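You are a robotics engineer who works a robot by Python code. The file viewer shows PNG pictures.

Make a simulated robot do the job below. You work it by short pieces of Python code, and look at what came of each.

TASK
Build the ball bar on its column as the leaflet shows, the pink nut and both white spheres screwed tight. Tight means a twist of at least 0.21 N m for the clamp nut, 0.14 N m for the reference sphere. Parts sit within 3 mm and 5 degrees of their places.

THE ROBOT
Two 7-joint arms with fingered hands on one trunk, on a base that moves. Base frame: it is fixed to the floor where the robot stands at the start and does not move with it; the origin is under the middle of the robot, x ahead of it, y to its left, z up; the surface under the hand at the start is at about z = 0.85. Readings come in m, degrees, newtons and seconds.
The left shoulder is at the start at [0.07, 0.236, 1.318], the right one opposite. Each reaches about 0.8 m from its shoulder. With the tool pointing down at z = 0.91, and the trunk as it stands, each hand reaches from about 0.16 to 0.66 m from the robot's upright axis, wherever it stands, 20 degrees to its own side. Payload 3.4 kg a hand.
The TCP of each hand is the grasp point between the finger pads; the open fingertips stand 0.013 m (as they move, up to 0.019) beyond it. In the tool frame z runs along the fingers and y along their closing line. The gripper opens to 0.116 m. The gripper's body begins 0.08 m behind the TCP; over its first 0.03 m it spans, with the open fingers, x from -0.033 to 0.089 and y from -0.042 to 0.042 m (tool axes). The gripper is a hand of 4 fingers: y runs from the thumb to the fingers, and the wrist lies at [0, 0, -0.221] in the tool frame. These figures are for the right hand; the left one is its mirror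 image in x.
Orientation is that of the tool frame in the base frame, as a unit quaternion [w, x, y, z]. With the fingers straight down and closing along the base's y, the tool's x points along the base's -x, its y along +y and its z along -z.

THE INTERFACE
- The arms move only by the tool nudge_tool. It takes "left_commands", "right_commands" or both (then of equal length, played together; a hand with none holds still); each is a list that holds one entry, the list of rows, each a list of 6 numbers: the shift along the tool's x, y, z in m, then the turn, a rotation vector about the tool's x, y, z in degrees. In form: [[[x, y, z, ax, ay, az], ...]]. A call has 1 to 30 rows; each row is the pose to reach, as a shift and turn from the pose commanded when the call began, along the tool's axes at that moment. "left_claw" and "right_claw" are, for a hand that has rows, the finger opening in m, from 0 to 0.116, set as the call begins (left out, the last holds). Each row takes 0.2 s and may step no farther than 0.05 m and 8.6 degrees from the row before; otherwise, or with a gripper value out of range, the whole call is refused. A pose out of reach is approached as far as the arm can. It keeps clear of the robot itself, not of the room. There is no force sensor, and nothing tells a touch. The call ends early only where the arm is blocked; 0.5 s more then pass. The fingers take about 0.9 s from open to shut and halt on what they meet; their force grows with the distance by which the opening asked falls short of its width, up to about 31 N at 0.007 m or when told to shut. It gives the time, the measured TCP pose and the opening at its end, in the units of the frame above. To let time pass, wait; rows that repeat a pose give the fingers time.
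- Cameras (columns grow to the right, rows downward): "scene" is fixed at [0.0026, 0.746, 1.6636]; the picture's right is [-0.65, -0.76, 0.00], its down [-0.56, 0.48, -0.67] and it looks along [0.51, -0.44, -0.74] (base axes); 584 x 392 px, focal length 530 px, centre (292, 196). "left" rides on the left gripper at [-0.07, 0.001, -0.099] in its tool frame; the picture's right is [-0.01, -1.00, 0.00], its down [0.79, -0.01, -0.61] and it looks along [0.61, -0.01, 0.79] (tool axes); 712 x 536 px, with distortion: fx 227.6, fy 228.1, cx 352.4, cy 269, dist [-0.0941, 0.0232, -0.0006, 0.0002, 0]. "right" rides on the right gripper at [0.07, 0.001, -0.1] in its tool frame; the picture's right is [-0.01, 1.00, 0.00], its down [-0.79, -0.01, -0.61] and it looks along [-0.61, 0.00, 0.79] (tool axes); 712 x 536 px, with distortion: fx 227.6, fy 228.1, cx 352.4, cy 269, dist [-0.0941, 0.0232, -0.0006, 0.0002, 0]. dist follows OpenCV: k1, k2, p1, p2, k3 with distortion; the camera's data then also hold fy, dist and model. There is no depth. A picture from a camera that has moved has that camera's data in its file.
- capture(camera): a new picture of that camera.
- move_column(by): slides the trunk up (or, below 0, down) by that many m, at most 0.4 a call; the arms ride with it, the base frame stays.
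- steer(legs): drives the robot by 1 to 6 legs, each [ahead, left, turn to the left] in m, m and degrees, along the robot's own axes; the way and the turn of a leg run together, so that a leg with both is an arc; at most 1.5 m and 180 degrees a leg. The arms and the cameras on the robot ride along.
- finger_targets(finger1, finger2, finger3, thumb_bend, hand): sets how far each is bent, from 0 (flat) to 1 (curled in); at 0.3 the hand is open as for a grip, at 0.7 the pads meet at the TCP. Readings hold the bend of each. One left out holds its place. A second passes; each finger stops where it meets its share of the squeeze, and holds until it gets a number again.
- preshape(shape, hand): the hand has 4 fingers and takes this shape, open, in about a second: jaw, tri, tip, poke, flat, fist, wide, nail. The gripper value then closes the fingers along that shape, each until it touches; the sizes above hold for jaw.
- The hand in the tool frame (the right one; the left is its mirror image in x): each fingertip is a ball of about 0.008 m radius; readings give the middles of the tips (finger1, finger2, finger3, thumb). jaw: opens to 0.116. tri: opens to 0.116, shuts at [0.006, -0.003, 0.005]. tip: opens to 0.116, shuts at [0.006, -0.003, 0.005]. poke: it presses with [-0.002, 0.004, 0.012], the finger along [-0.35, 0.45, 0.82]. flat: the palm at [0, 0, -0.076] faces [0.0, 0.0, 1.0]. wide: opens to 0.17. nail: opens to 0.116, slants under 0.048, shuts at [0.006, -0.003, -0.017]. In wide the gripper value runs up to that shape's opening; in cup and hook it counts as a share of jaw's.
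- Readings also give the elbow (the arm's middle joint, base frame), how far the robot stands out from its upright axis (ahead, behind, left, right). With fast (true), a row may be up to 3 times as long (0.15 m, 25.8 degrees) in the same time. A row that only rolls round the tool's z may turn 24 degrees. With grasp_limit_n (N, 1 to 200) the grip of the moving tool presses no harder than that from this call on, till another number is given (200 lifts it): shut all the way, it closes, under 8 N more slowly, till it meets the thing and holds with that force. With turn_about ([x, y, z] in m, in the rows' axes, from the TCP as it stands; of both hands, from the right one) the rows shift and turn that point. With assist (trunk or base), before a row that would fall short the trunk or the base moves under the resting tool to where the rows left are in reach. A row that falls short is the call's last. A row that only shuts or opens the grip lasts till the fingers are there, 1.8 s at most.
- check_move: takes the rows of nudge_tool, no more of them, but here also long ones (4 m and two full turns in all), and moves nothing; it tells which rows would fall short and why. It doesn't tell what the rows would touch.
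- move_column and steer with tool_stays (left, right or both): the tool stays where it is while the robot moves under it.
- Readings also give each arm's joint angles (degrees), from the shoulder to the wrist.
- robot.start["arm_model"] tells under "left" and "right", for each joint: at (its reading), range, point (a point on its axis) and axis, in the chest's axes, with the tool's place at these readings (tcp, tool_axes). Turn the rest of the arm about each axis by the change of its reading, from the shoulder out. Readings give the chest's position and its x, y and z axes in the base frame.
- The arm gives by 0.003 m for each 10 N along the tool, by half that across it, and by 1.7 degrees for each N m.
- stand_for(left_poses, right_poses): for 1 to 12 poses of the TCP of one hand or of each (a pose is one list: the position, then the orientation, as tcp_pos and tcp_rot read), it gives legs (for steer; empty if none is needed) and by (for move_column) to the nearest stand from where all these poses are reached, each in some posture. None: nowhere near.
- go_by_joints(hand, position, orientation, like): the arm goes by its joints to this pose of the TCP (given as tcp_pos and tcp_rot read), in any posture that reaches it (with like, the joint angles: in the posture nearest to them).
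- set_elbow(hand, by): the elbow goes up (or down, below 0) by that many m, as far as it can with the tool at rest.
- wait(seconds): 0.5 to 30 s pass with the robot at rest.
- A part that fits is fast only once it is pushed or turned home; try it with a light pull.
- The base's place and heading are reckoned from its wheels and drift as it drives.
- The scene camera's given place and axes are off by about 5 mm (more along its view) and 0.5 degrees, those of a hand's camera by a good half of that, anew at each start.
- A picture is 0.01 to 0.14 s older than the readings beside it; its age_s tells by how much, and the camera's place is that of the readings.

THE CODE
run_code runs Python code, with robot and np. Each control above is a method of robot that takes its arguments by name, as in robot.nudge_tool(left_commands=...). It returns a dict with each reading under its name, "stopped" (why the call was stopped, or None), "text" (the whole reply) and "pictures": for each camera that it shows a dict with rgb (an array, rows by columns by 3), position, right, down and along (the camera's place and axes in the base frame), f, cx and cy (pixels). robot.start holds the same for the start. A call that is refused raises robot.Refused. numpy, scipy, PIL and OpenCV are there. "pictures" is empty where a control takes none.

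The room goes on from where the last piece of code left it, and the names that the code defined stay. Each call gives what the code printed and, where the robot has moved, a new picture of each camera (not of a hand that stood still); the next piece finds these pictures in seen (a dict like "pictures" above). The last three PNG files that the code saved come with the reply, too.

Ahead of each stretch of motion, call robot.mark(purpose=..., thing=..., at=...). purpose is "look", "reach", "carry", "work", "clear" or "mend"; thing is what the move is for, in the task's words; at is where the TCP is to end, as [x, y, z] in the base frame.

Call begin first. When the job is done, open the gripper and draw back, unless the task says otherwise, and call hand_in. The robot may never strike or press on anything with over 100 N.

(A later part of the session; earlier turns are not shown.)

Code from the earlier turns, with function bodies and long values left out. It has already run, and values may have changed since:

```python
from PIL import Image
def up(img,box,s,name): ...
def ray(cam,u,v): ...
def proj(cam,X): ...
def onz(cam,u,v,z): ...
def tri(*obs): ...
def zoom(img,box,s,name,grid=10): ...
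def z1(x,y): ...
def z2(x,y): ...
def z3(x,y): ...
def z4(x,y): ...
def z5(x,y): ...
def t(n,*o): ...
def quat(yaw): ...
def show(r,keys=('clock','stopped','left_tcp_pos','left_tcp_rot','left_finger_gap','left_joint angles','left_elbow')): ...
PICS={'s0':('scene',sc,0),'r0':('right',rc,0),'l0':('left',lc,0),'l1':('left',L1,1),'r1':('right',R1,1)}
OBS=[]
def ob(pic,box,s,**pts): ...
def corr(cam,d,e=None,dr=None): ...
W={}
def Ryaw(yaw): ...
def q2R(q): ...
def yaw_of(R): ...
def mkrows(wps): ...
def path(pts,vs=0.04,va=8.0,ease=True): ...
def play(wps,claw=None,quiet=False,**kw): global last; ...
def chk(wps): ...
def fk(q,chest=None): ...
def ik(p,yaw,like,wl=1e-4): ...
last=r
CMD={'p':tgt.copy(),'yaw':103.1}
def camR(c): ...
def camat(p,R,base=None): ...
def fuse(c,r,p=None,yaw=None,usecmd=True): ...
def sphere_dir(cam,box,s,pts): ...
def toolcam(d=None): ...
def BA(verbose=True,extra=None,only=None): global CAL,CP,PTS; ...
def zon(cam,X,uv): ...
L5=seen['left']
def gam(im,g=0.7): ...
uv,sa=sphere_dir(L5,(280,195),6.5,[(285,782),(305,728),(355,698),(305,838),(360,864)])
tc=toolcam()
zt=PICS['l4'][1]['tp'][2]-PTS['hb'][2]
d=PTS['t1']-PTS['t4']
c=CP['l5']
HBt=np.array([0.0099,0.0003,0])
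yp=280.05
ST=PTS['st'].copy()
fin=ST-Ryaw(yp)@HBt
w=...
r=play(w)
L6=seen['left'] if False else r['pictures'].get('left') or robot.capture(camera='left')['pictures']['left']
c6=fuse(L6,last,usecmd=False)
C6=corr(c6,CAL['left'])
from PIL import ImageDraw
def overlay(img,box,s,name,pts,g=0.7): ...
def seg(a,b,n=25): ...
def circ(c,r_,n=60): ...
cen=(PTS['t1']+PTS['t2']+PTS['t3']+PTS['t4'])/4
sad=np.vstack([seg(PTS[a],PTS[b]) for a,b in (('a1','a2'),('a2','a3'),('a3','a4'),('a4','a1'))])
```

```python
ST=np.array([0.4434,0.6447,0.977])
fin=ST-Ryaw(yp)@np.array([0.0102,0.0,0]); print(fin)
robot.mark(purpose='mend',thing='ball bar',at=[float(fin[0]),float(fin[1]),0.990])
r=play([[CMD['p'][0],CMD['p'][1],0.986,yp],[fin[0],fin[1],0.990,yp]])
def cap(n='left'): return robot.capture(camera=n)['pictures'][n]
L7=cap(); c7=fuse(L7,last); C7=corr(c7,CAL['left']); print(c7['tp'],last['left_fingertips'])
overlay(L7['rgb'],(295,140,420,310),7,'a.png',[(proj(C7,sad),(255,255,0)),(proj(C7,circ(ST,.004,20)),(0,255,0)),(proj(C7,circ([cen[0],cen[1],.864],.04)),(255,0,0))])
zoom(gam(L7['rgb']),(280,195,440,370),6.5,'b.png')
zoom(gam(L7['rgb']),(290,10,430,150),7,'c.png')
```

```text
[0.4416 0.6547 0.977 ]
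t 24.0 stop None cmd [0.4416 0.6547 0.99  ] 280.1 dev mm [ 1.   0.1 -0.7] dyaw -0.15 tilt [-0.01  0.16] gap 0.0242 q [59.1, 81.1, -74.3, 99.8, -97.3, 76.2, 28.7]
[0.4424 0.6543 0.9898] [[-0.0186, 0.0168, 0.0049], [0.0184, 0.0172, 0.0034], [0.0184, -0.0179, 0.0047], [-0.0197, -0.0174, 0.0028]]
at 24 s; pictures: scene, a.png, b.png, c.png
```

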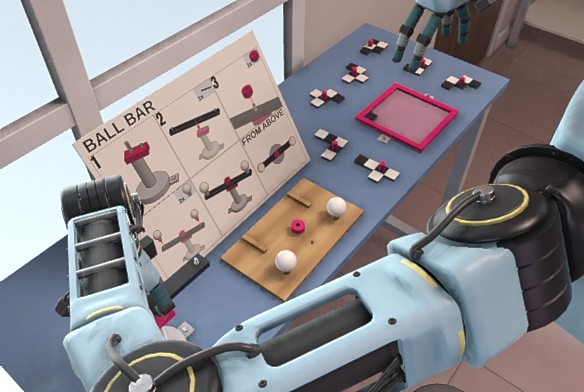

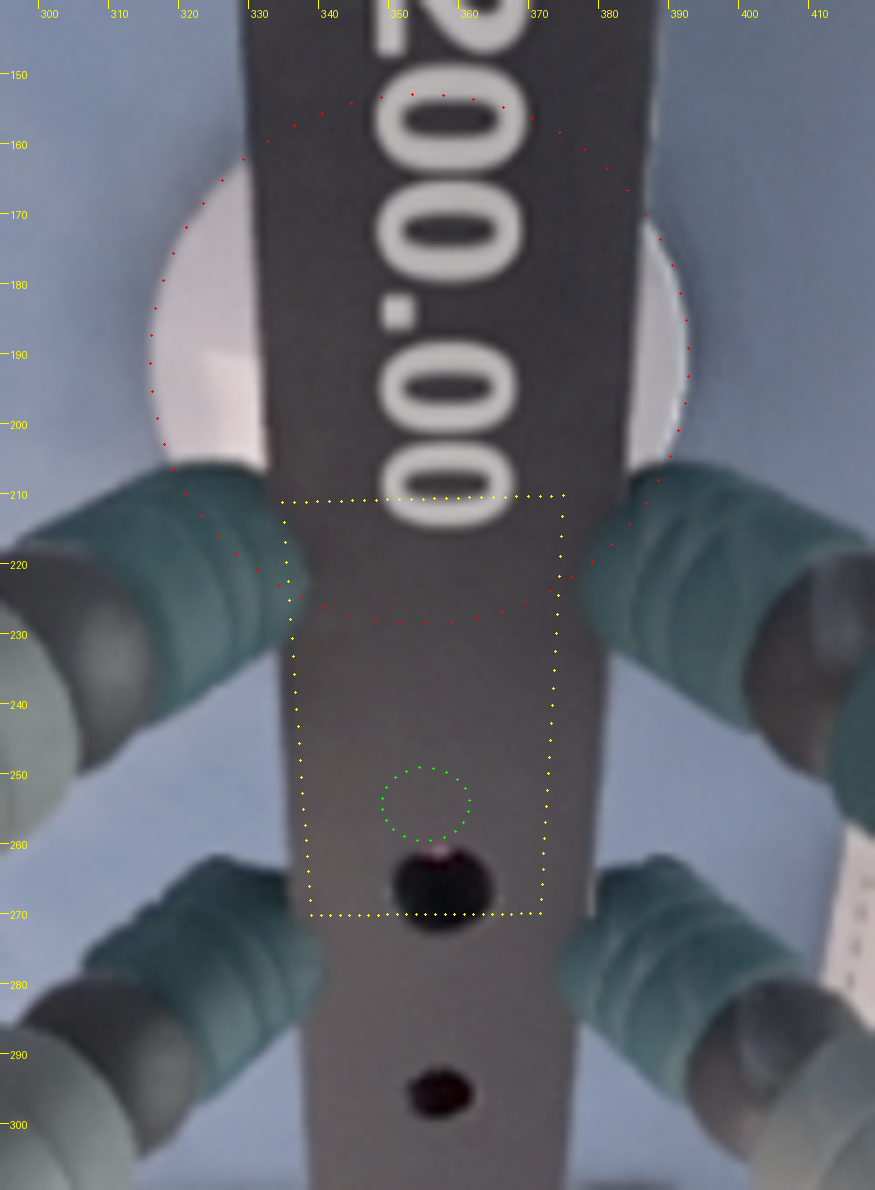

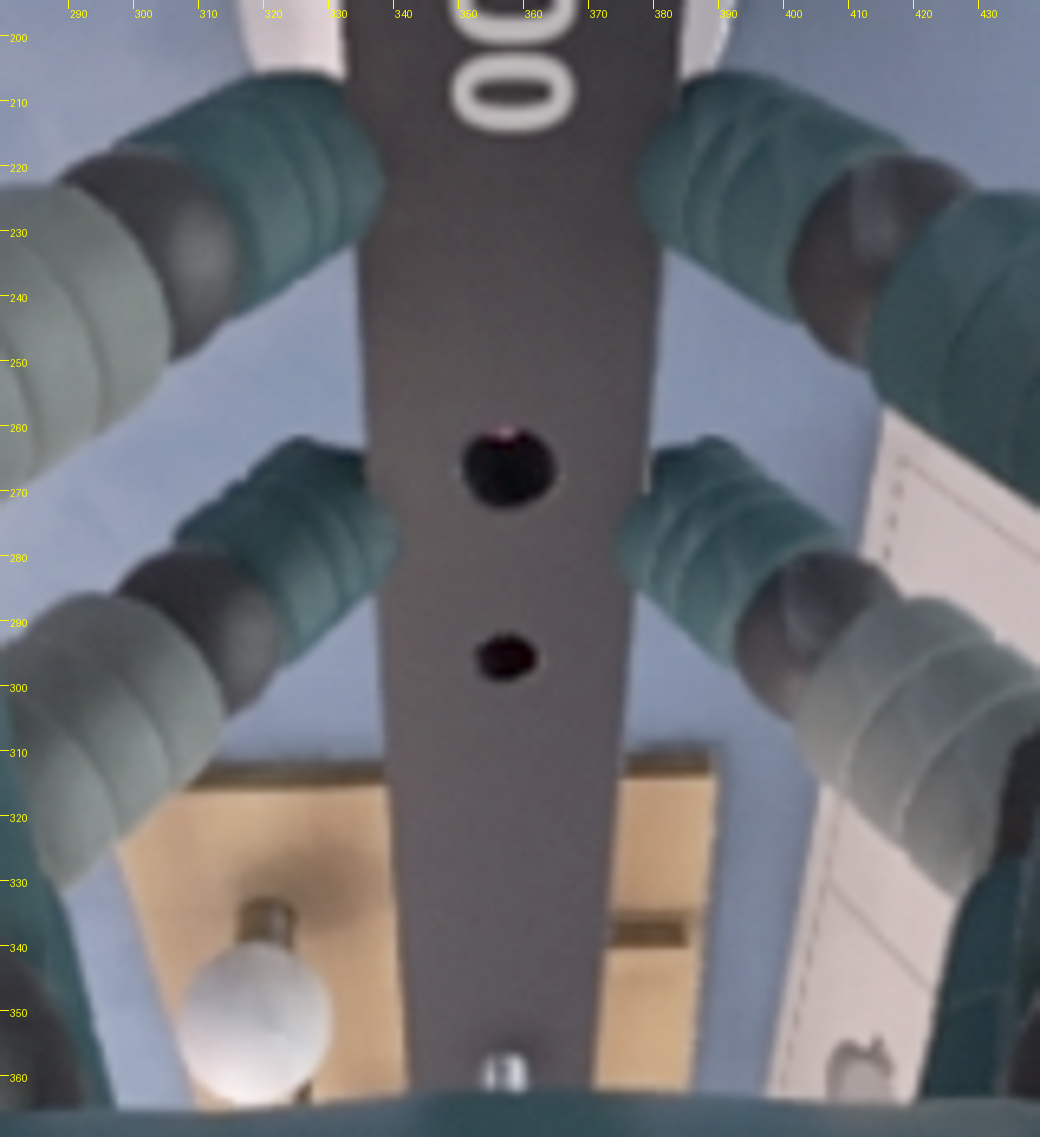

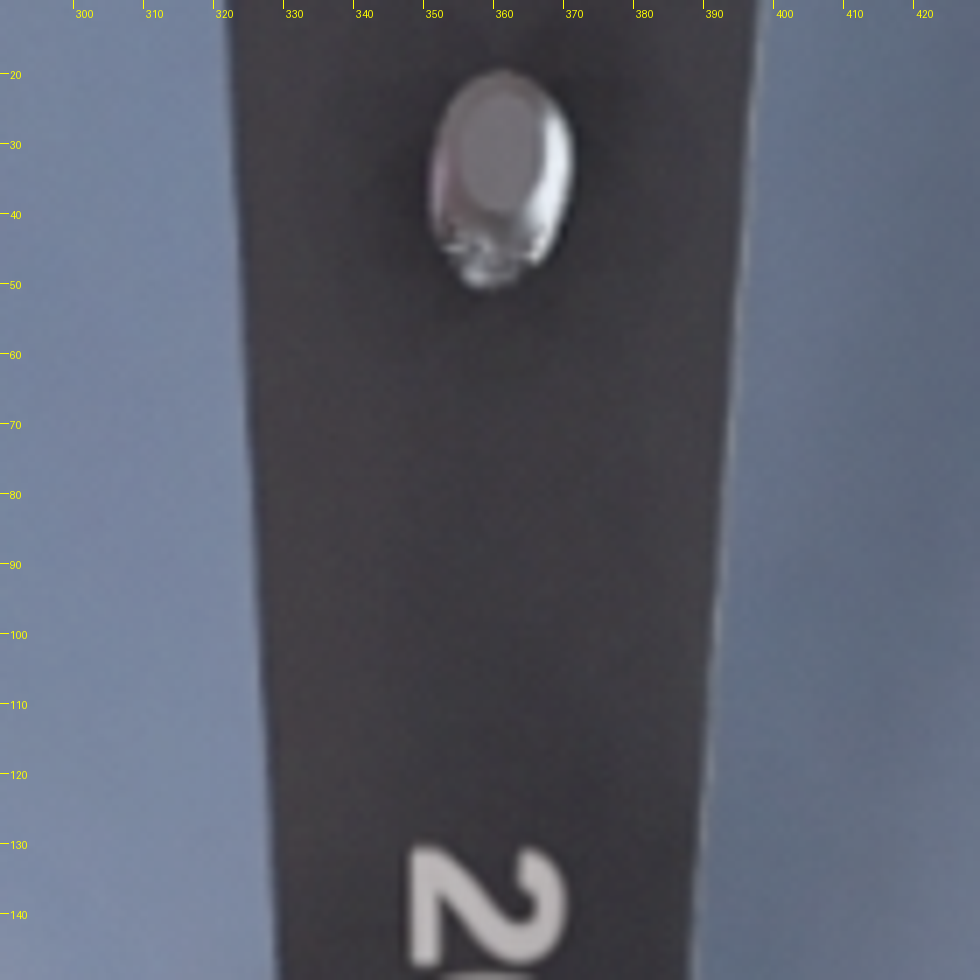

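```python
H=onz(tc,280+509/6.5-.5,195+468/6.5-.5,.0008); s_=c7['tR'].T@(ST-c7['tp']); print(H,s_)
p=CMD['p']+Ryaw(yp)@np.array([-0.0003,0.0012,0])
robot.mark(purpose='carry',thing='ball bar',at=[float(p[0]),float(p[1]),0.961])
r=play([[p[0],p[1],z,yp] for z in (0.990,0.9885,0.987,0.9855,0.984)])
L8=cap(); c8=fuse(L8,last,usecmd=False); print(c8['tp'])
zoom(gam(L8['rgb']),(280,195,440,370),6.5,'b.png')
```

```text
[ 0.0102 -0.0008  0.0008] [0.0096 0.0007 0.0128]
t 25.3 stop None cmd [0.4404 0.6548 0.984 ] 280.1 dev mm [ 0.6 -1.   0.5] dyaw -0.15 tilt [-0.09  0.07] gap 0.0242 q [58.5, 81.0, -74.6, 99.6, -97.6, 75.2, 28.8]
[0.4414 0.6538 0.9843]
at 25 s; pictures: scene, left, b.png
```

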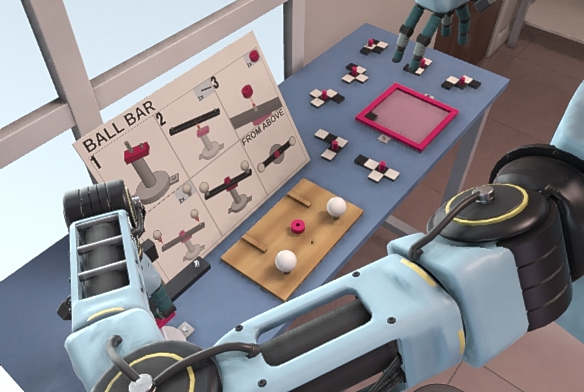

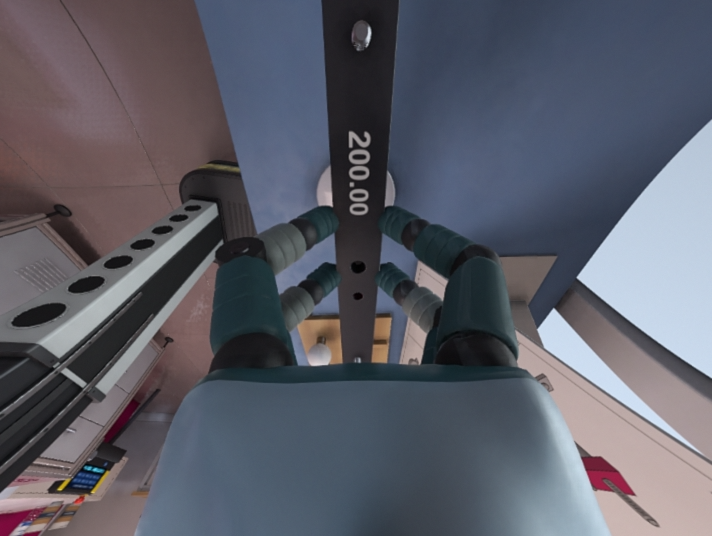

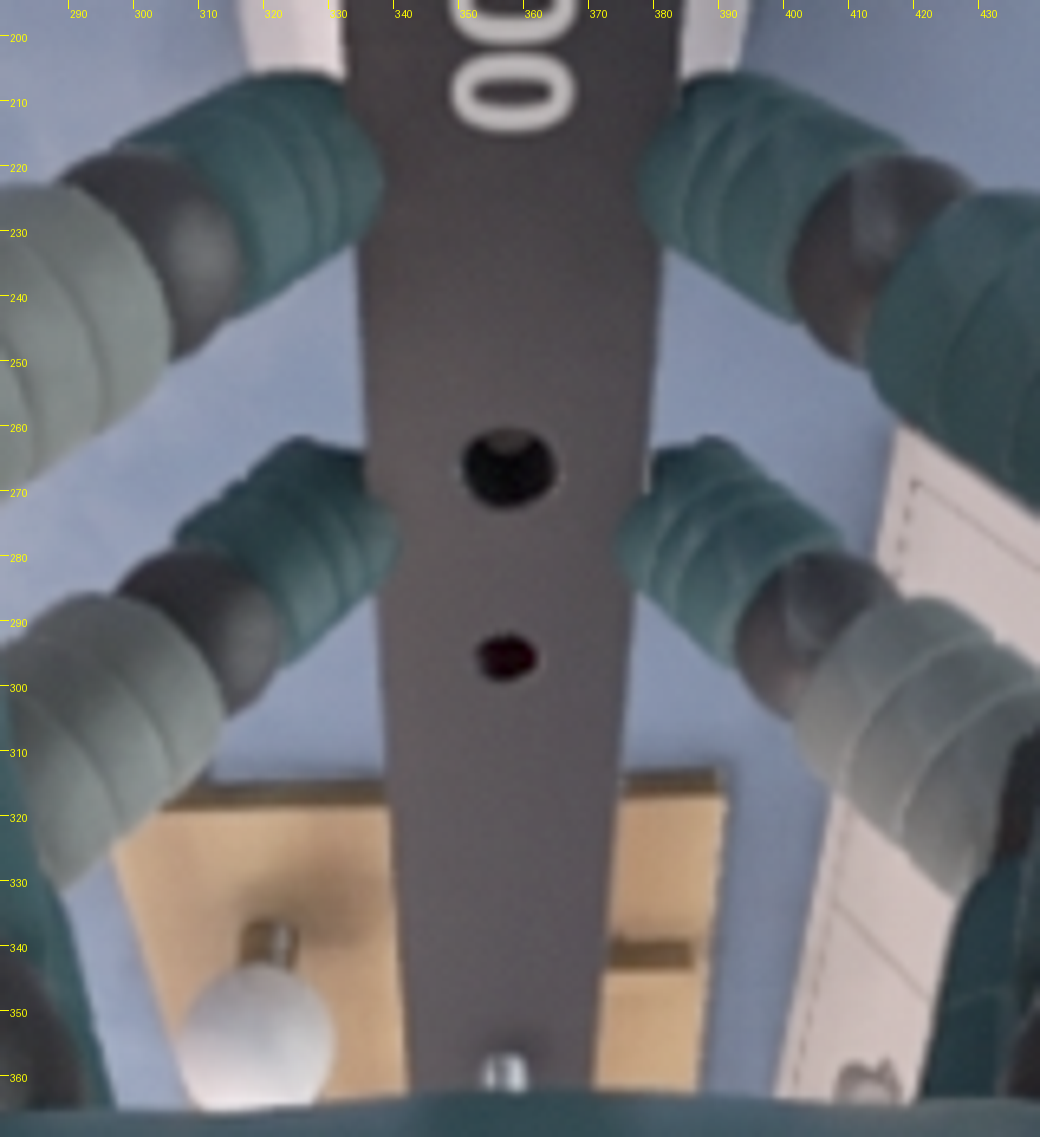

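```python
r=play([[p[0],p[1],z,yp] for z in (0.981,0.977,0.9735,0.971,0.969,0.9675,0.966)])
L9=cap(); c9=fuse(L9,last,usecmd=False); print(c9['tp'])
zoom(gam(L9['rgb']),(280,195,440,370),6.5,'b.png')
```

```text
t 27.1 stop None cmd [0.4404 0.6548 0.966 ] 280.1 dev mm [-0.2  0.7  0.9] dyaw -0.15 tilt [-0.09  0.07] gap 0.0242 q [62.3, 79.9, -81.6, 97.9, -97.7, 72.0, 28.7]
[0.4414 0.6548 0.9668]
at 27 s; pictures: scene, left, b.png
```

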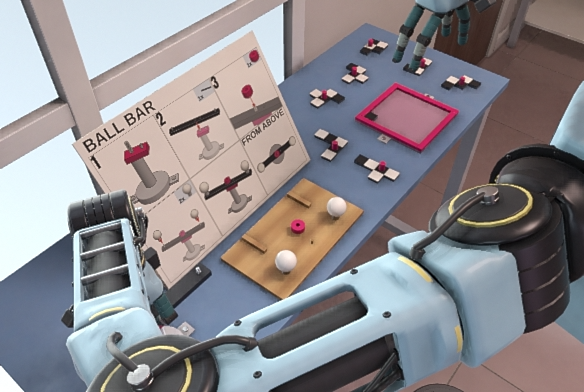

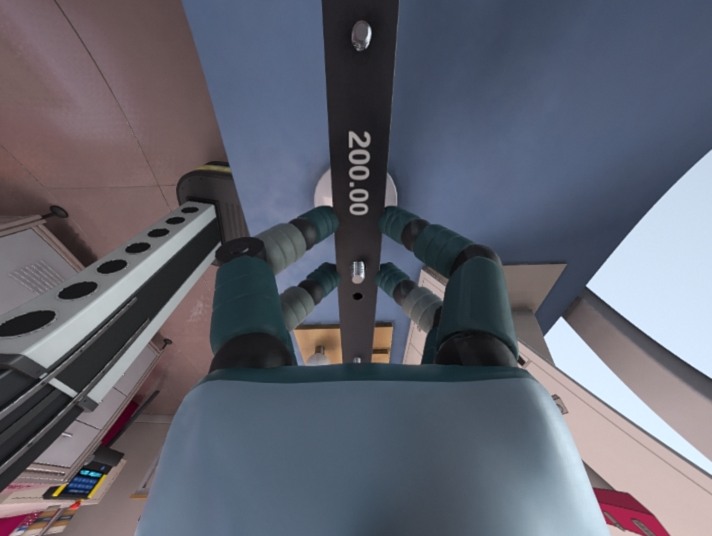

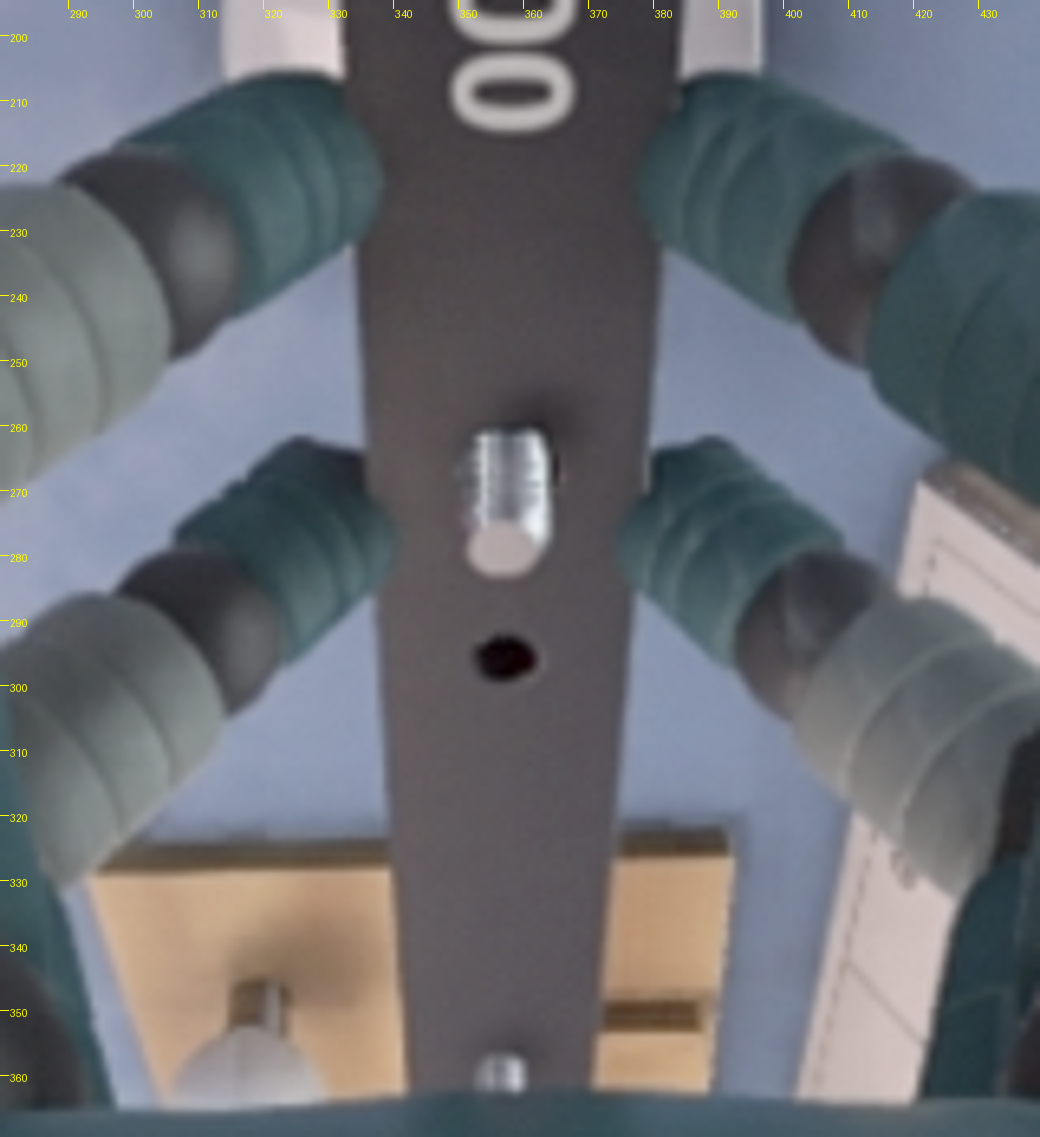

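```python
r=play([[p[0],p[1],z,yp] for z in (0.9635,0.961,0.959,0.9575)])
L10=cap(); c10=fuse(L10,last,usecmd=False); print(c10['tp'])
zoom(gam(L10['rgb']),(280,195,440,370),6.5,'b.png')
zoom(gam(L10['rgb']),(290,10,430,150),7,'c.png')
```

```text
t 28.1 stop None cmd [0.4404 0.6548 0.9575] 280.1 dev mm [-0.3  0.1  3.8] dyaw -0.23 tilt [ 0.25 -0.06] gap 0.0243 q [61.8, 79.6, -81.8, 97.5, -97.9, 71.2, 28.6]
[0.4409 0.6541 0.9618]
at 28 s; pictures: scene, left, b.png, c.png
```

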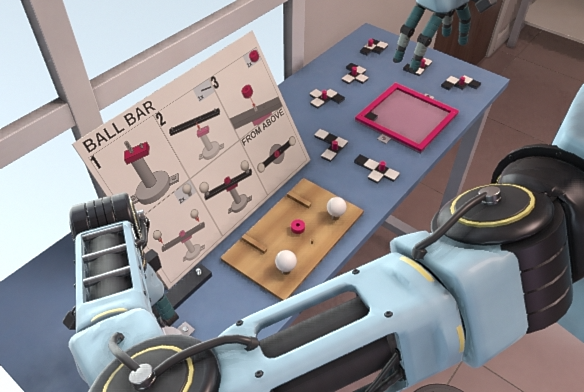

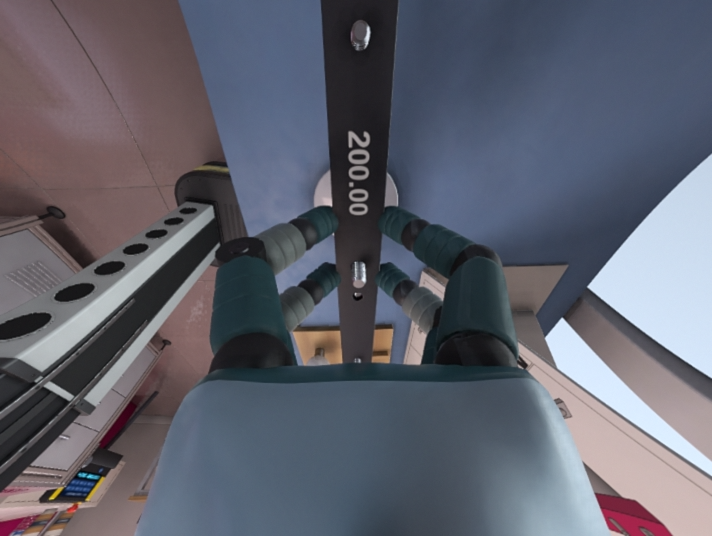

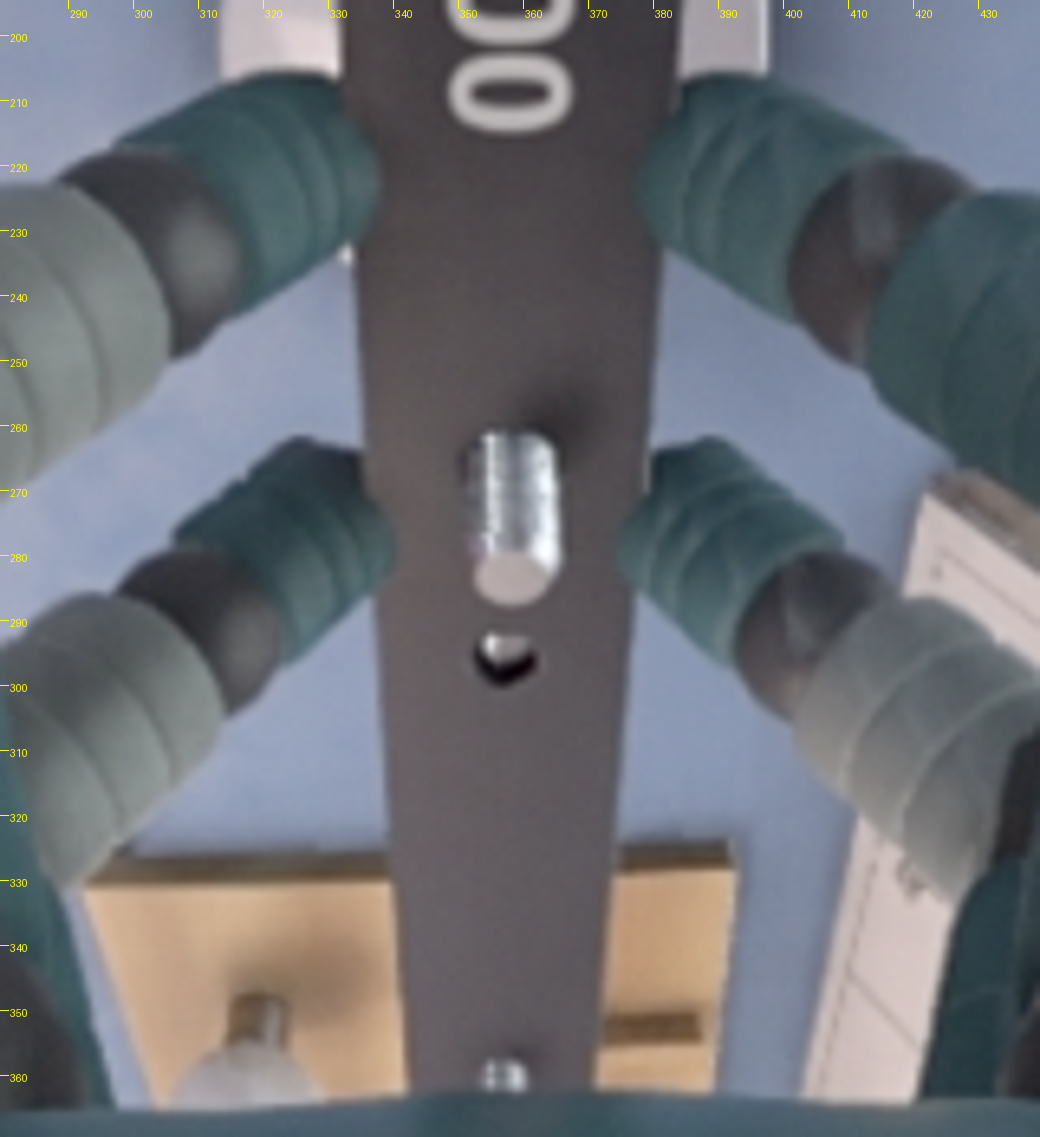

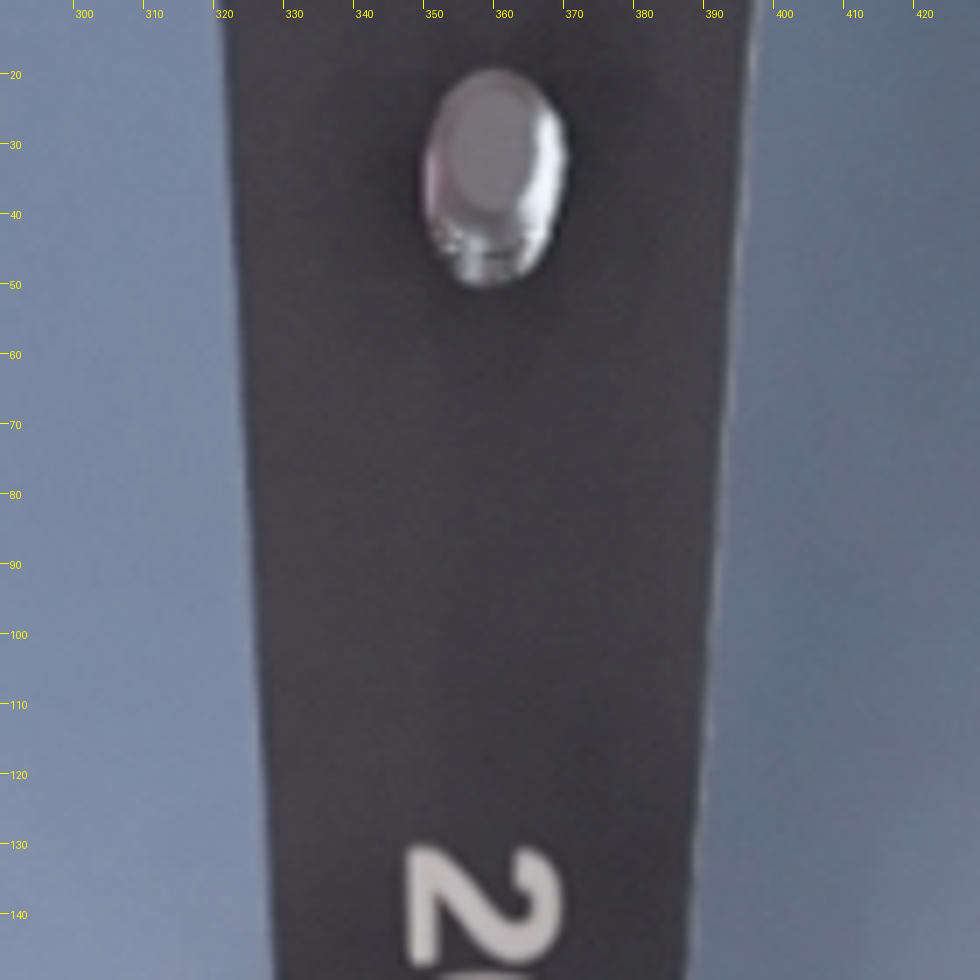

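```python
PICS['l10']=('left',c10,1); ob('l10',(280,195),6.5,st=(510,579))
print('stud top in tool',onz(tc,280+510/6.5-.5,195+579/6.5-.5,c10['tp'][2]-0.977))
P_BAR=p.copy()
robot.mark(purpose='clear',thing='ball bar',at=[float(p[0]),float(p[1]),1.01])
r=play([[p[0],p[1],z,yp] for z in (0.960,0.961,0.963,0.972,0.99,1.005)],claw=0.06)
L11=cap(); PICS['l11']=('left',fuse(L11,last),1)
N=PTS['nut']
robot.mark(purpose='reach',thing='pink clamp nut',at=[float(N[0]),float(N[1]),0.876])
r=play(path([[p[0]+.005,p[1]-.05,1.02,yp],[N[0]-.01,N[1]+.08,1.0,283],[N[0],N[1],0.945,283]],vs=[.04,.045,.03]))
r=robot.preshape(shape='tri',hand='left'); last=r
print(r['left_fingertips'],r['left_bend'],r['left_finger_gap'])
zoom(gam(L11['rgb']),(300,0,420,360),3,'a.png')
```

```text
stud top in tool [ 0.0097 -0.0006 -0.0152]
t 29.8 stop None cmd [0.4404 0.6548 1.005 ] 280.1 dev mm [ 1.5  0.8 -1.1] dyaw -0.15 tilt [-0.01  0.16] gap 0.0599 q [64.9, 82.3, -78.4, 101.0, -96.0, 77.5, 28.8]
t 32.6 stop None cmd [0.4902 0.3169 0.945 ] 283.0 dev mm [ 0.4 -0.3  0.1] dyaw 0.07 tilt [-0.34  0.12] gap 0.0598 q [64.6, 29.3, -83.9, 90.1, -112.1, 83.7, 73.7]
[[-0.0189, 0.0661, 0.005], [0.0191, 0.0651, 0.0049], [0.019, -0.0648, 0.0051], [-0.0195, -0.0658, 0.005]] [0.3, 0.3, 0.31, 0.25] 0.116
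at 34 s; pictures: scene, left, a.png
```

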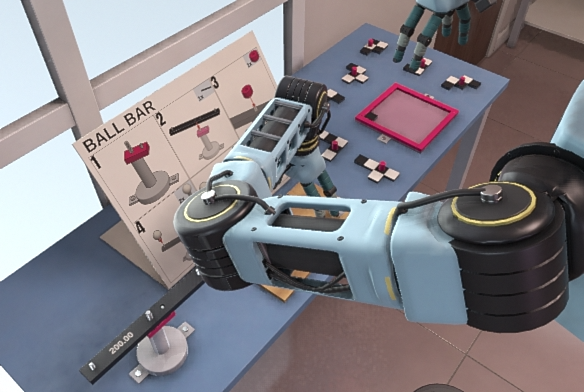

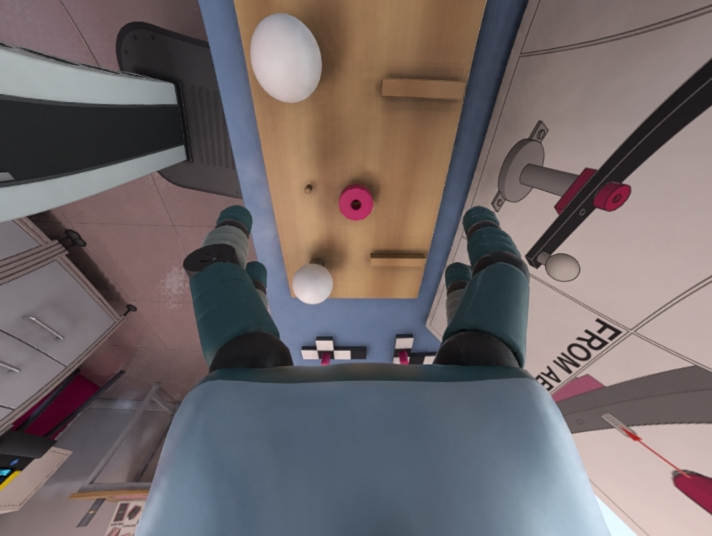

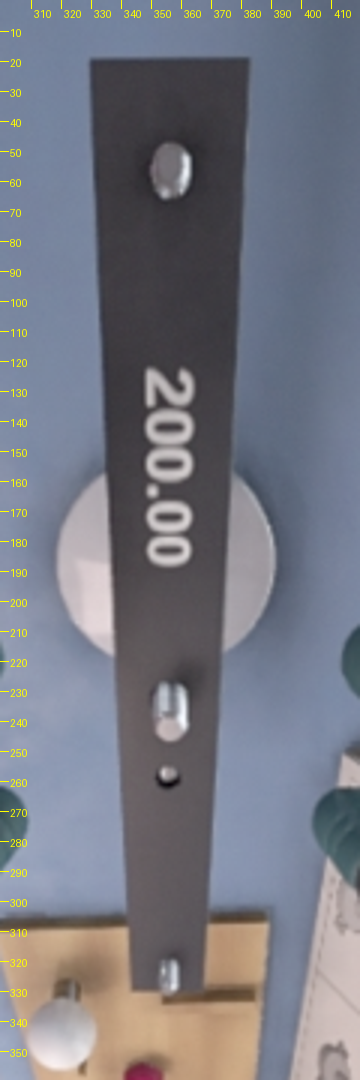

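```python
L12=seen['left']; PICS['l12']=('left',fuse(L12,last),1)
zoom(L12['rgb'],(280,165,440,310),7,'a.png')
zoom(gam(L11['rgb']),(325,10,390,80),12,'b.png')
im=gam(L11['rgb'])
zoom(im,(325,215,390,340),9,'c.png')
```

```text
at 34 s; pictures: a.png, b.png, c.png
```

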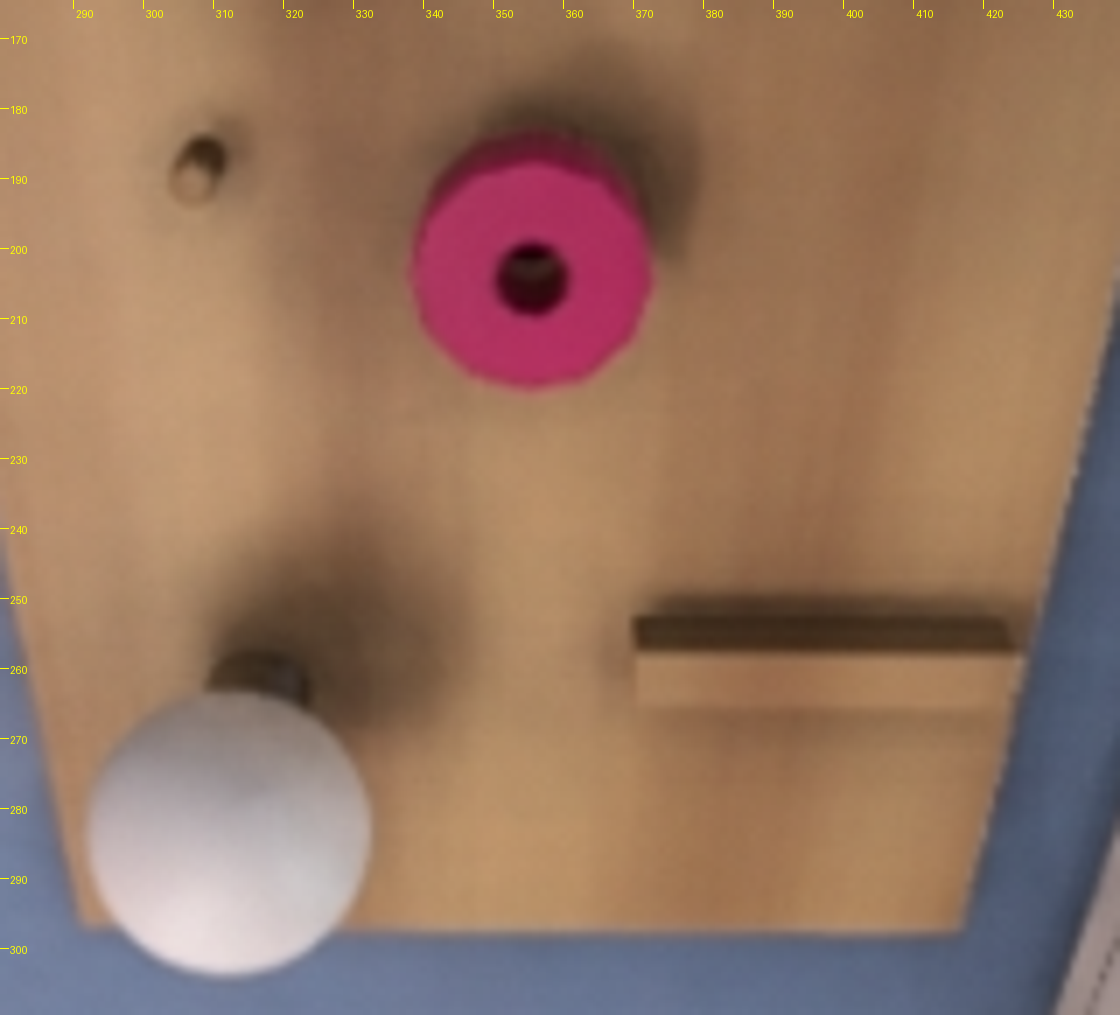

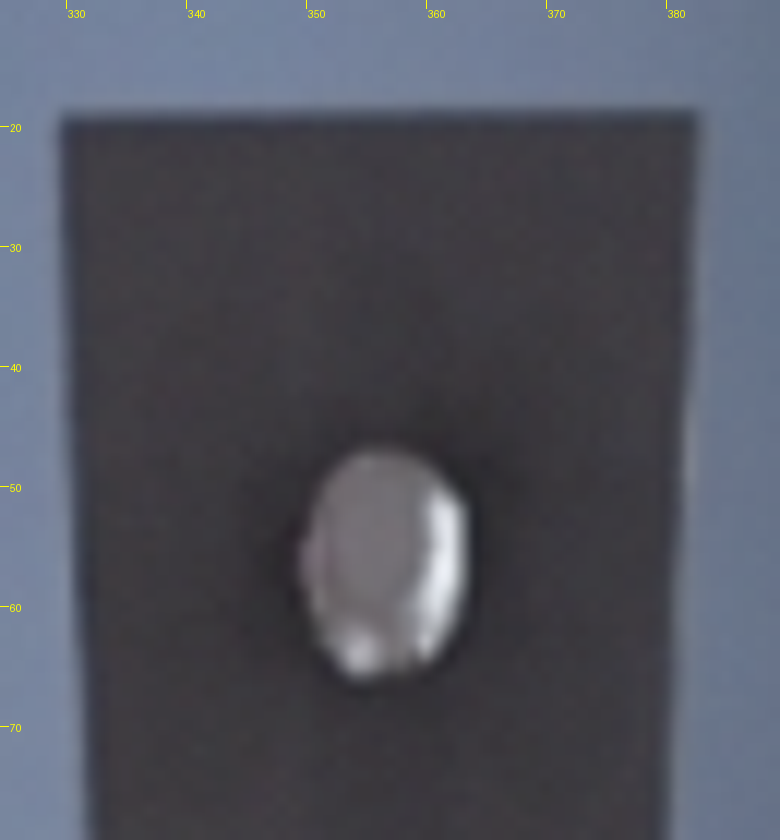

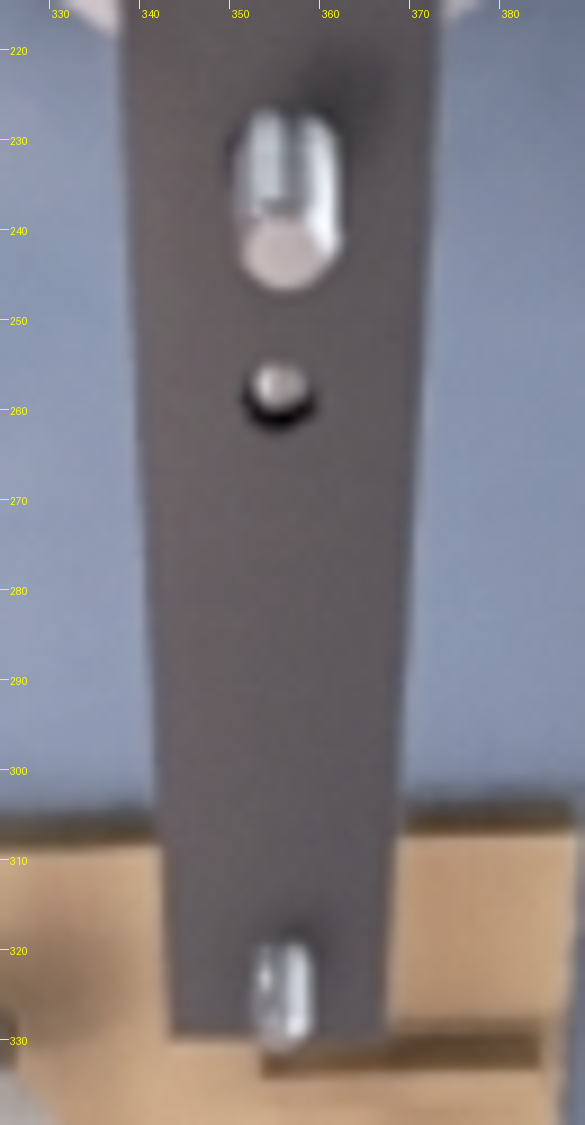

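```python
ob('l12',(280,165),7,nut=(532,279),c2=(82,927),c3=(962,933))
uv,sa=sphere_dir(L12,(280,165),7,[(87,830),(228,975),(371,828),(228,690),(128,732),(330,730),(128,930),(330,930)]); OBS.append(('l12','sR',*uv)); print(.019/sa)
ob('l11',(325,215),9,st=(283,254))
W[('s0','st')]=1.0;W[('l0','st')]=1.5;W[('l1','st')]=1.0
BA(only=['st','pt','a1','a4','hb','nut','sL','sR','c1'])
tc=toolcam(); c=CP['l12']; N=PTS['nut']
e=onz(c,280+535/7-.5,165+160/7-.5,N[2]); print(np.linalg.norm(e-N),zon(c,e,(280+535/7-.5,165+130/7-.5)))
print('hole',np.linalg.norm(onz(c,280+496/7-.5,165+279/7-.5,N[2])-onz(c,280+569/7-.5,165+279/7-.5,N[2])))
print('peg',zon(c,PTS['peg'],(280+193/7-.5,165+186/7-.5)))
c=CP['l11']
print('far stud',onz(c,325+378/12-.5,10+535/12-.5,0.973),'near stud',onz(c,325+283/9-.5,215+1028/9-.5,0.973))
for x,y,b,s in ((60,118,(325,10),12),(700,111,(325,10),12),(170,1037,(325,215),9),(386,1037,(325,215),9)): print(onz(c,b[0]+x/s-.5,b[1]+y/s-.5,.9605))
```

```text
0.21813900566459524
cost 40.47320702029248 drift [-0.0021 -0.0006  0.0011]
scene [-0.7432 -4.5525  9.5285] [ 0.1195 -0.0048 -0.3319] sd [3.3388 3.4182 2.264 ] [0.2118 0.2089 0.1991]
right [0.8181 2.1711 0.9709] [ 0.2082  0.0183 -0.0319] sd [1.3355 1.7418 1.93  ] [0.2094 0.1832 0.1563]
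left [-2.0456  4.9789 -7.0694] [-0.0366 -0.2109 -0.0003] sd [0.407  0.3651 0.6773] [0.1041 0.1126 0.0984]
a1 [0.463  0.6139 0.9494] [0.5 0.5 1. ] 0.6
a4 [0.4534 0.6647 0.9495] [0.5 0.5 1. ] 0.6
c1 [0.387  0.4352 0.8598] [0.4 0.5 0.8] 0.4
hb [0.5296 0.3352 0.882 ] [0.3 0.4 0.8] 0.4
nut [0.4902 0.3173 0.8775] [0.3 0.4 0.9] 0.2
pt [0.4479 0.6213 0.9585] [0.5 0.5 1.1] 0.5
sL [0.4316 0.3947 0.8927] [0.4 0.5 0.8] 0.9
sR [0.4677 0.2392 0.8928] [0.4 0.5 0.7] 0.6
st [0.443  0.6449 0.977 ] [0.4 0.5 1. ] 1.2
tips [[1.1, -0.6], [-0.9, -0.7], [0.8, 0.4], [-1.0, 0.0]]
0.013826104446860936 [0.4873 0.3308 0.8664]
hole 0.008385529036803627
peg [0.4501 0.3173 0.872 ]
far stud [0.4242 0.7431 0.973 ] near stud [0.4616 0.5487 0.973 ]
[0.4091 0.7553 0.9605]
[0.4341 0.7601 0.9605]
[0.452  0.5289 0.9605]
[0.477  0.5335 0.9605]
at 34 s; pictures: none, as the robot has not moved
```

```python
y0=283
o=N-Ryaw(y0)@np.array([-0.006,-0.0,0])
r=play(path([[o[0],o[1],0.905,y0]],vs=0.012),claw=0.045)
print(r['left_fingertips'],r['left_bend'],r['left_finger_gap'])
```

```text
t 35.9 stop None cmd [0.4916 0.3115 0.905 ] 283.0 dev mm [-0.4 -1.1  0.3] dyaw -0.02 tilt [-0.16 -0.02] gap 0.045 q [61.4, 26.7, -85.7, 84.6, -114.8, 79.0, 72.3]
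[[-0.0198, 0.0303, 0.0048], [0.0191, 0.0304, 0.004], [0.0185, -0.0303, 0.0047], [-0.0194, -0.03, 0.004]] [0.55, 0.55, 0.55, 0.54] 0.045
at 36 s; pictures: scene, left
```

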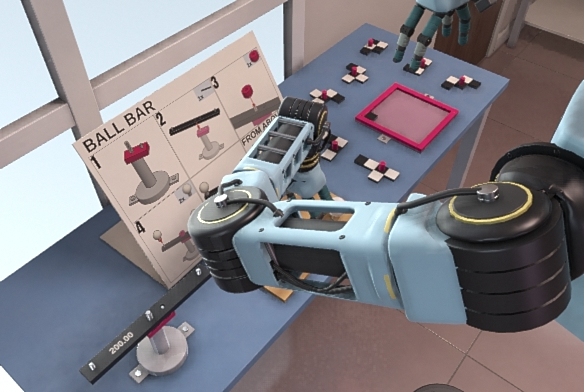

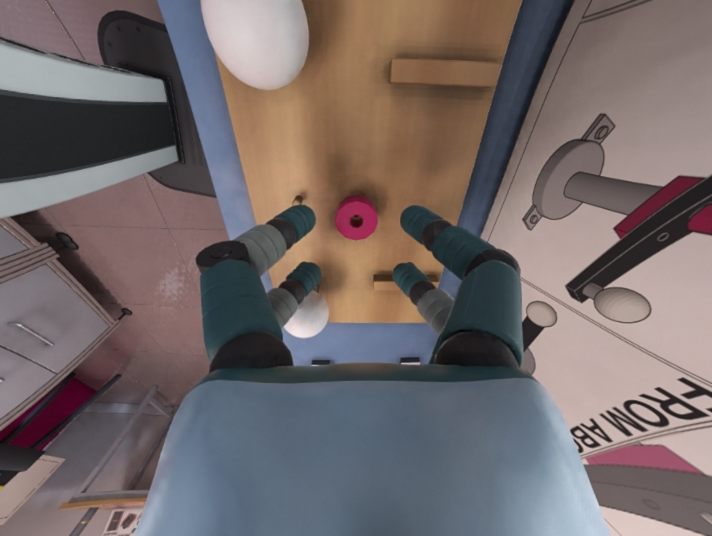

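```python
L13=seen['left']; PICS['l13']=('left',fuse(L13,last),1)
zoom(gam(L13['rgb'],.8),(280,180,440,345),7,'a.png')
```

```text
at 36 s; pictures: a.png
```

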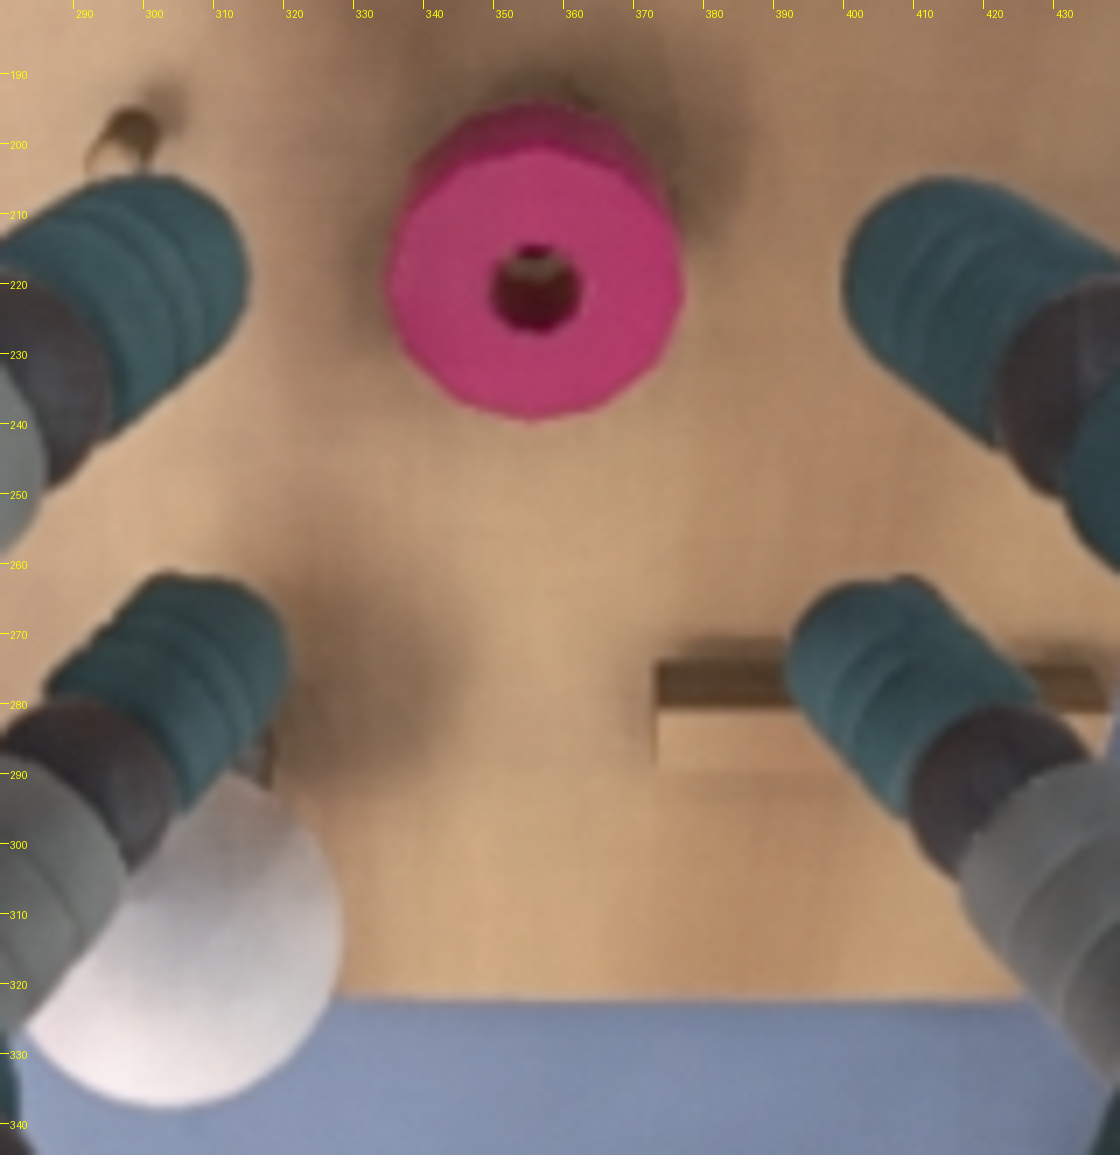

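```python
ob('l13',(280,180),7,nut=(536,288))
BA(only=['nut','st','sL','sR']); tc=toolcam(); c=CP['l13']; N=PTS['nut']
e=onz(c,280+535/7-.5,180+147/7-.5,N[2]); print(np.linalg.norm(e-N),zon(c,e,(280+538/7-.5,180+101/7-.5)))
print('dia',np.linalg.norm(onz(c,280+386/7-.5,180+290/7-.5,N[2])-onz(c,280+686/7-.5,180+290/7-.5,N[2])))
nt=onz(tc,280+536/7-.5,180+288/7-.5,0.905-N[2]); print(nt)
o=CMD['p']+Ryaw(y0)@np.array([nt[0],nt[1],0]); print(o)
zg=N[2]-0.0035+0.005
robot.mark(purpose='reach',thing='pink clamp nut',at=[float(o[0]),float(o[1]),float(zg)])
r=play(path([[o[0],o[1],0.893,y0],[o[0],o[1],zg,y0]],vs=0.009))
r=play([[o[0],o[1],zg,y0]],claw=0.0)
print(r['left_fingertips'],r['left_bend'],r['left_finger_gap'])
L14=cap(); zoom(gam(L14['rgb'],.8),(280,180,440,345),7,'a.png')
```

```text
cost 40.73837602745594 drift [-0.0022 -0.0006  0.0011]
scene [-0.7763 -4.6368  9.5889] [ 0.1121  0.0006 -0.3161] sd [3.3376 3.4199 2.2456] [0.2113 0.2086 0.1978]
right [0.8401 2.0181 0.9459] [ 0.2102  0.0103 -0.0186] sd [1.3326 1.722  1.9216] [0.2092 0.1828 0.155 ]
left [-1.9526  4.9832 -7.0322] [-0.034  -0.2291  0.0092] sd [0.3866 0.3652 0.6572] [0.1038 0.11   0.097 ]
nut [0.4901 0.3173 0.8774] [0.3 0.3 0.8] 0.2
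sL [0.4315 0.3947 0.8927] [0.4 0.5 0.7] 0.9
sR [0.4676 0.2392 0.8927] [0.4 0.4 0.7] 0.6
st [0.4431 0.6449 0.977 ] [0.4 0.5 1. ] 1.2
tips [[1.0, -0.6], [-1.0, -0.7], [0.8, 0.4], [-1.1, 0.0]]
0.013487625740968347 [0.487  0.3305 0.8655]
dia 0.027697129987601925
[-0.0066  0.0003  0.0276]
[0.4898 0.3178 0.905 ]
t 37.2 stop None cmd [0.4898 0.3178 0.8789] 283.0 dev mm [ 0.4 -0.6  0.8] dyaw -0.02 tilt [-0.25  0.05] gap 0.045 q [59.2, 26.3, -86.8, 81.9, -116.2, 75.9, 70.9]
t 39.5 stop None cmd [0.4898 0.3178 0.8789] 283.0 dev mm [ 0.4 -0.5  0.7] dyaw -0.02 tilt [-0.16 -0.02] gap 0.0 q [59.2, 26.4, -86.8, 81.9, -116.2, 75.9, 70.9]
[[-0.0189, 0.0039, 0.0039], [0.0197, 0.0043, 0.0024], [0.0195, -0.0013, 0.0026], [-0.0198, -0.0016, 0.0038]] [0.72, 0.72, 0.73, 0.7] 0.0
at 39 s; pictures: scene, left, a.png
```

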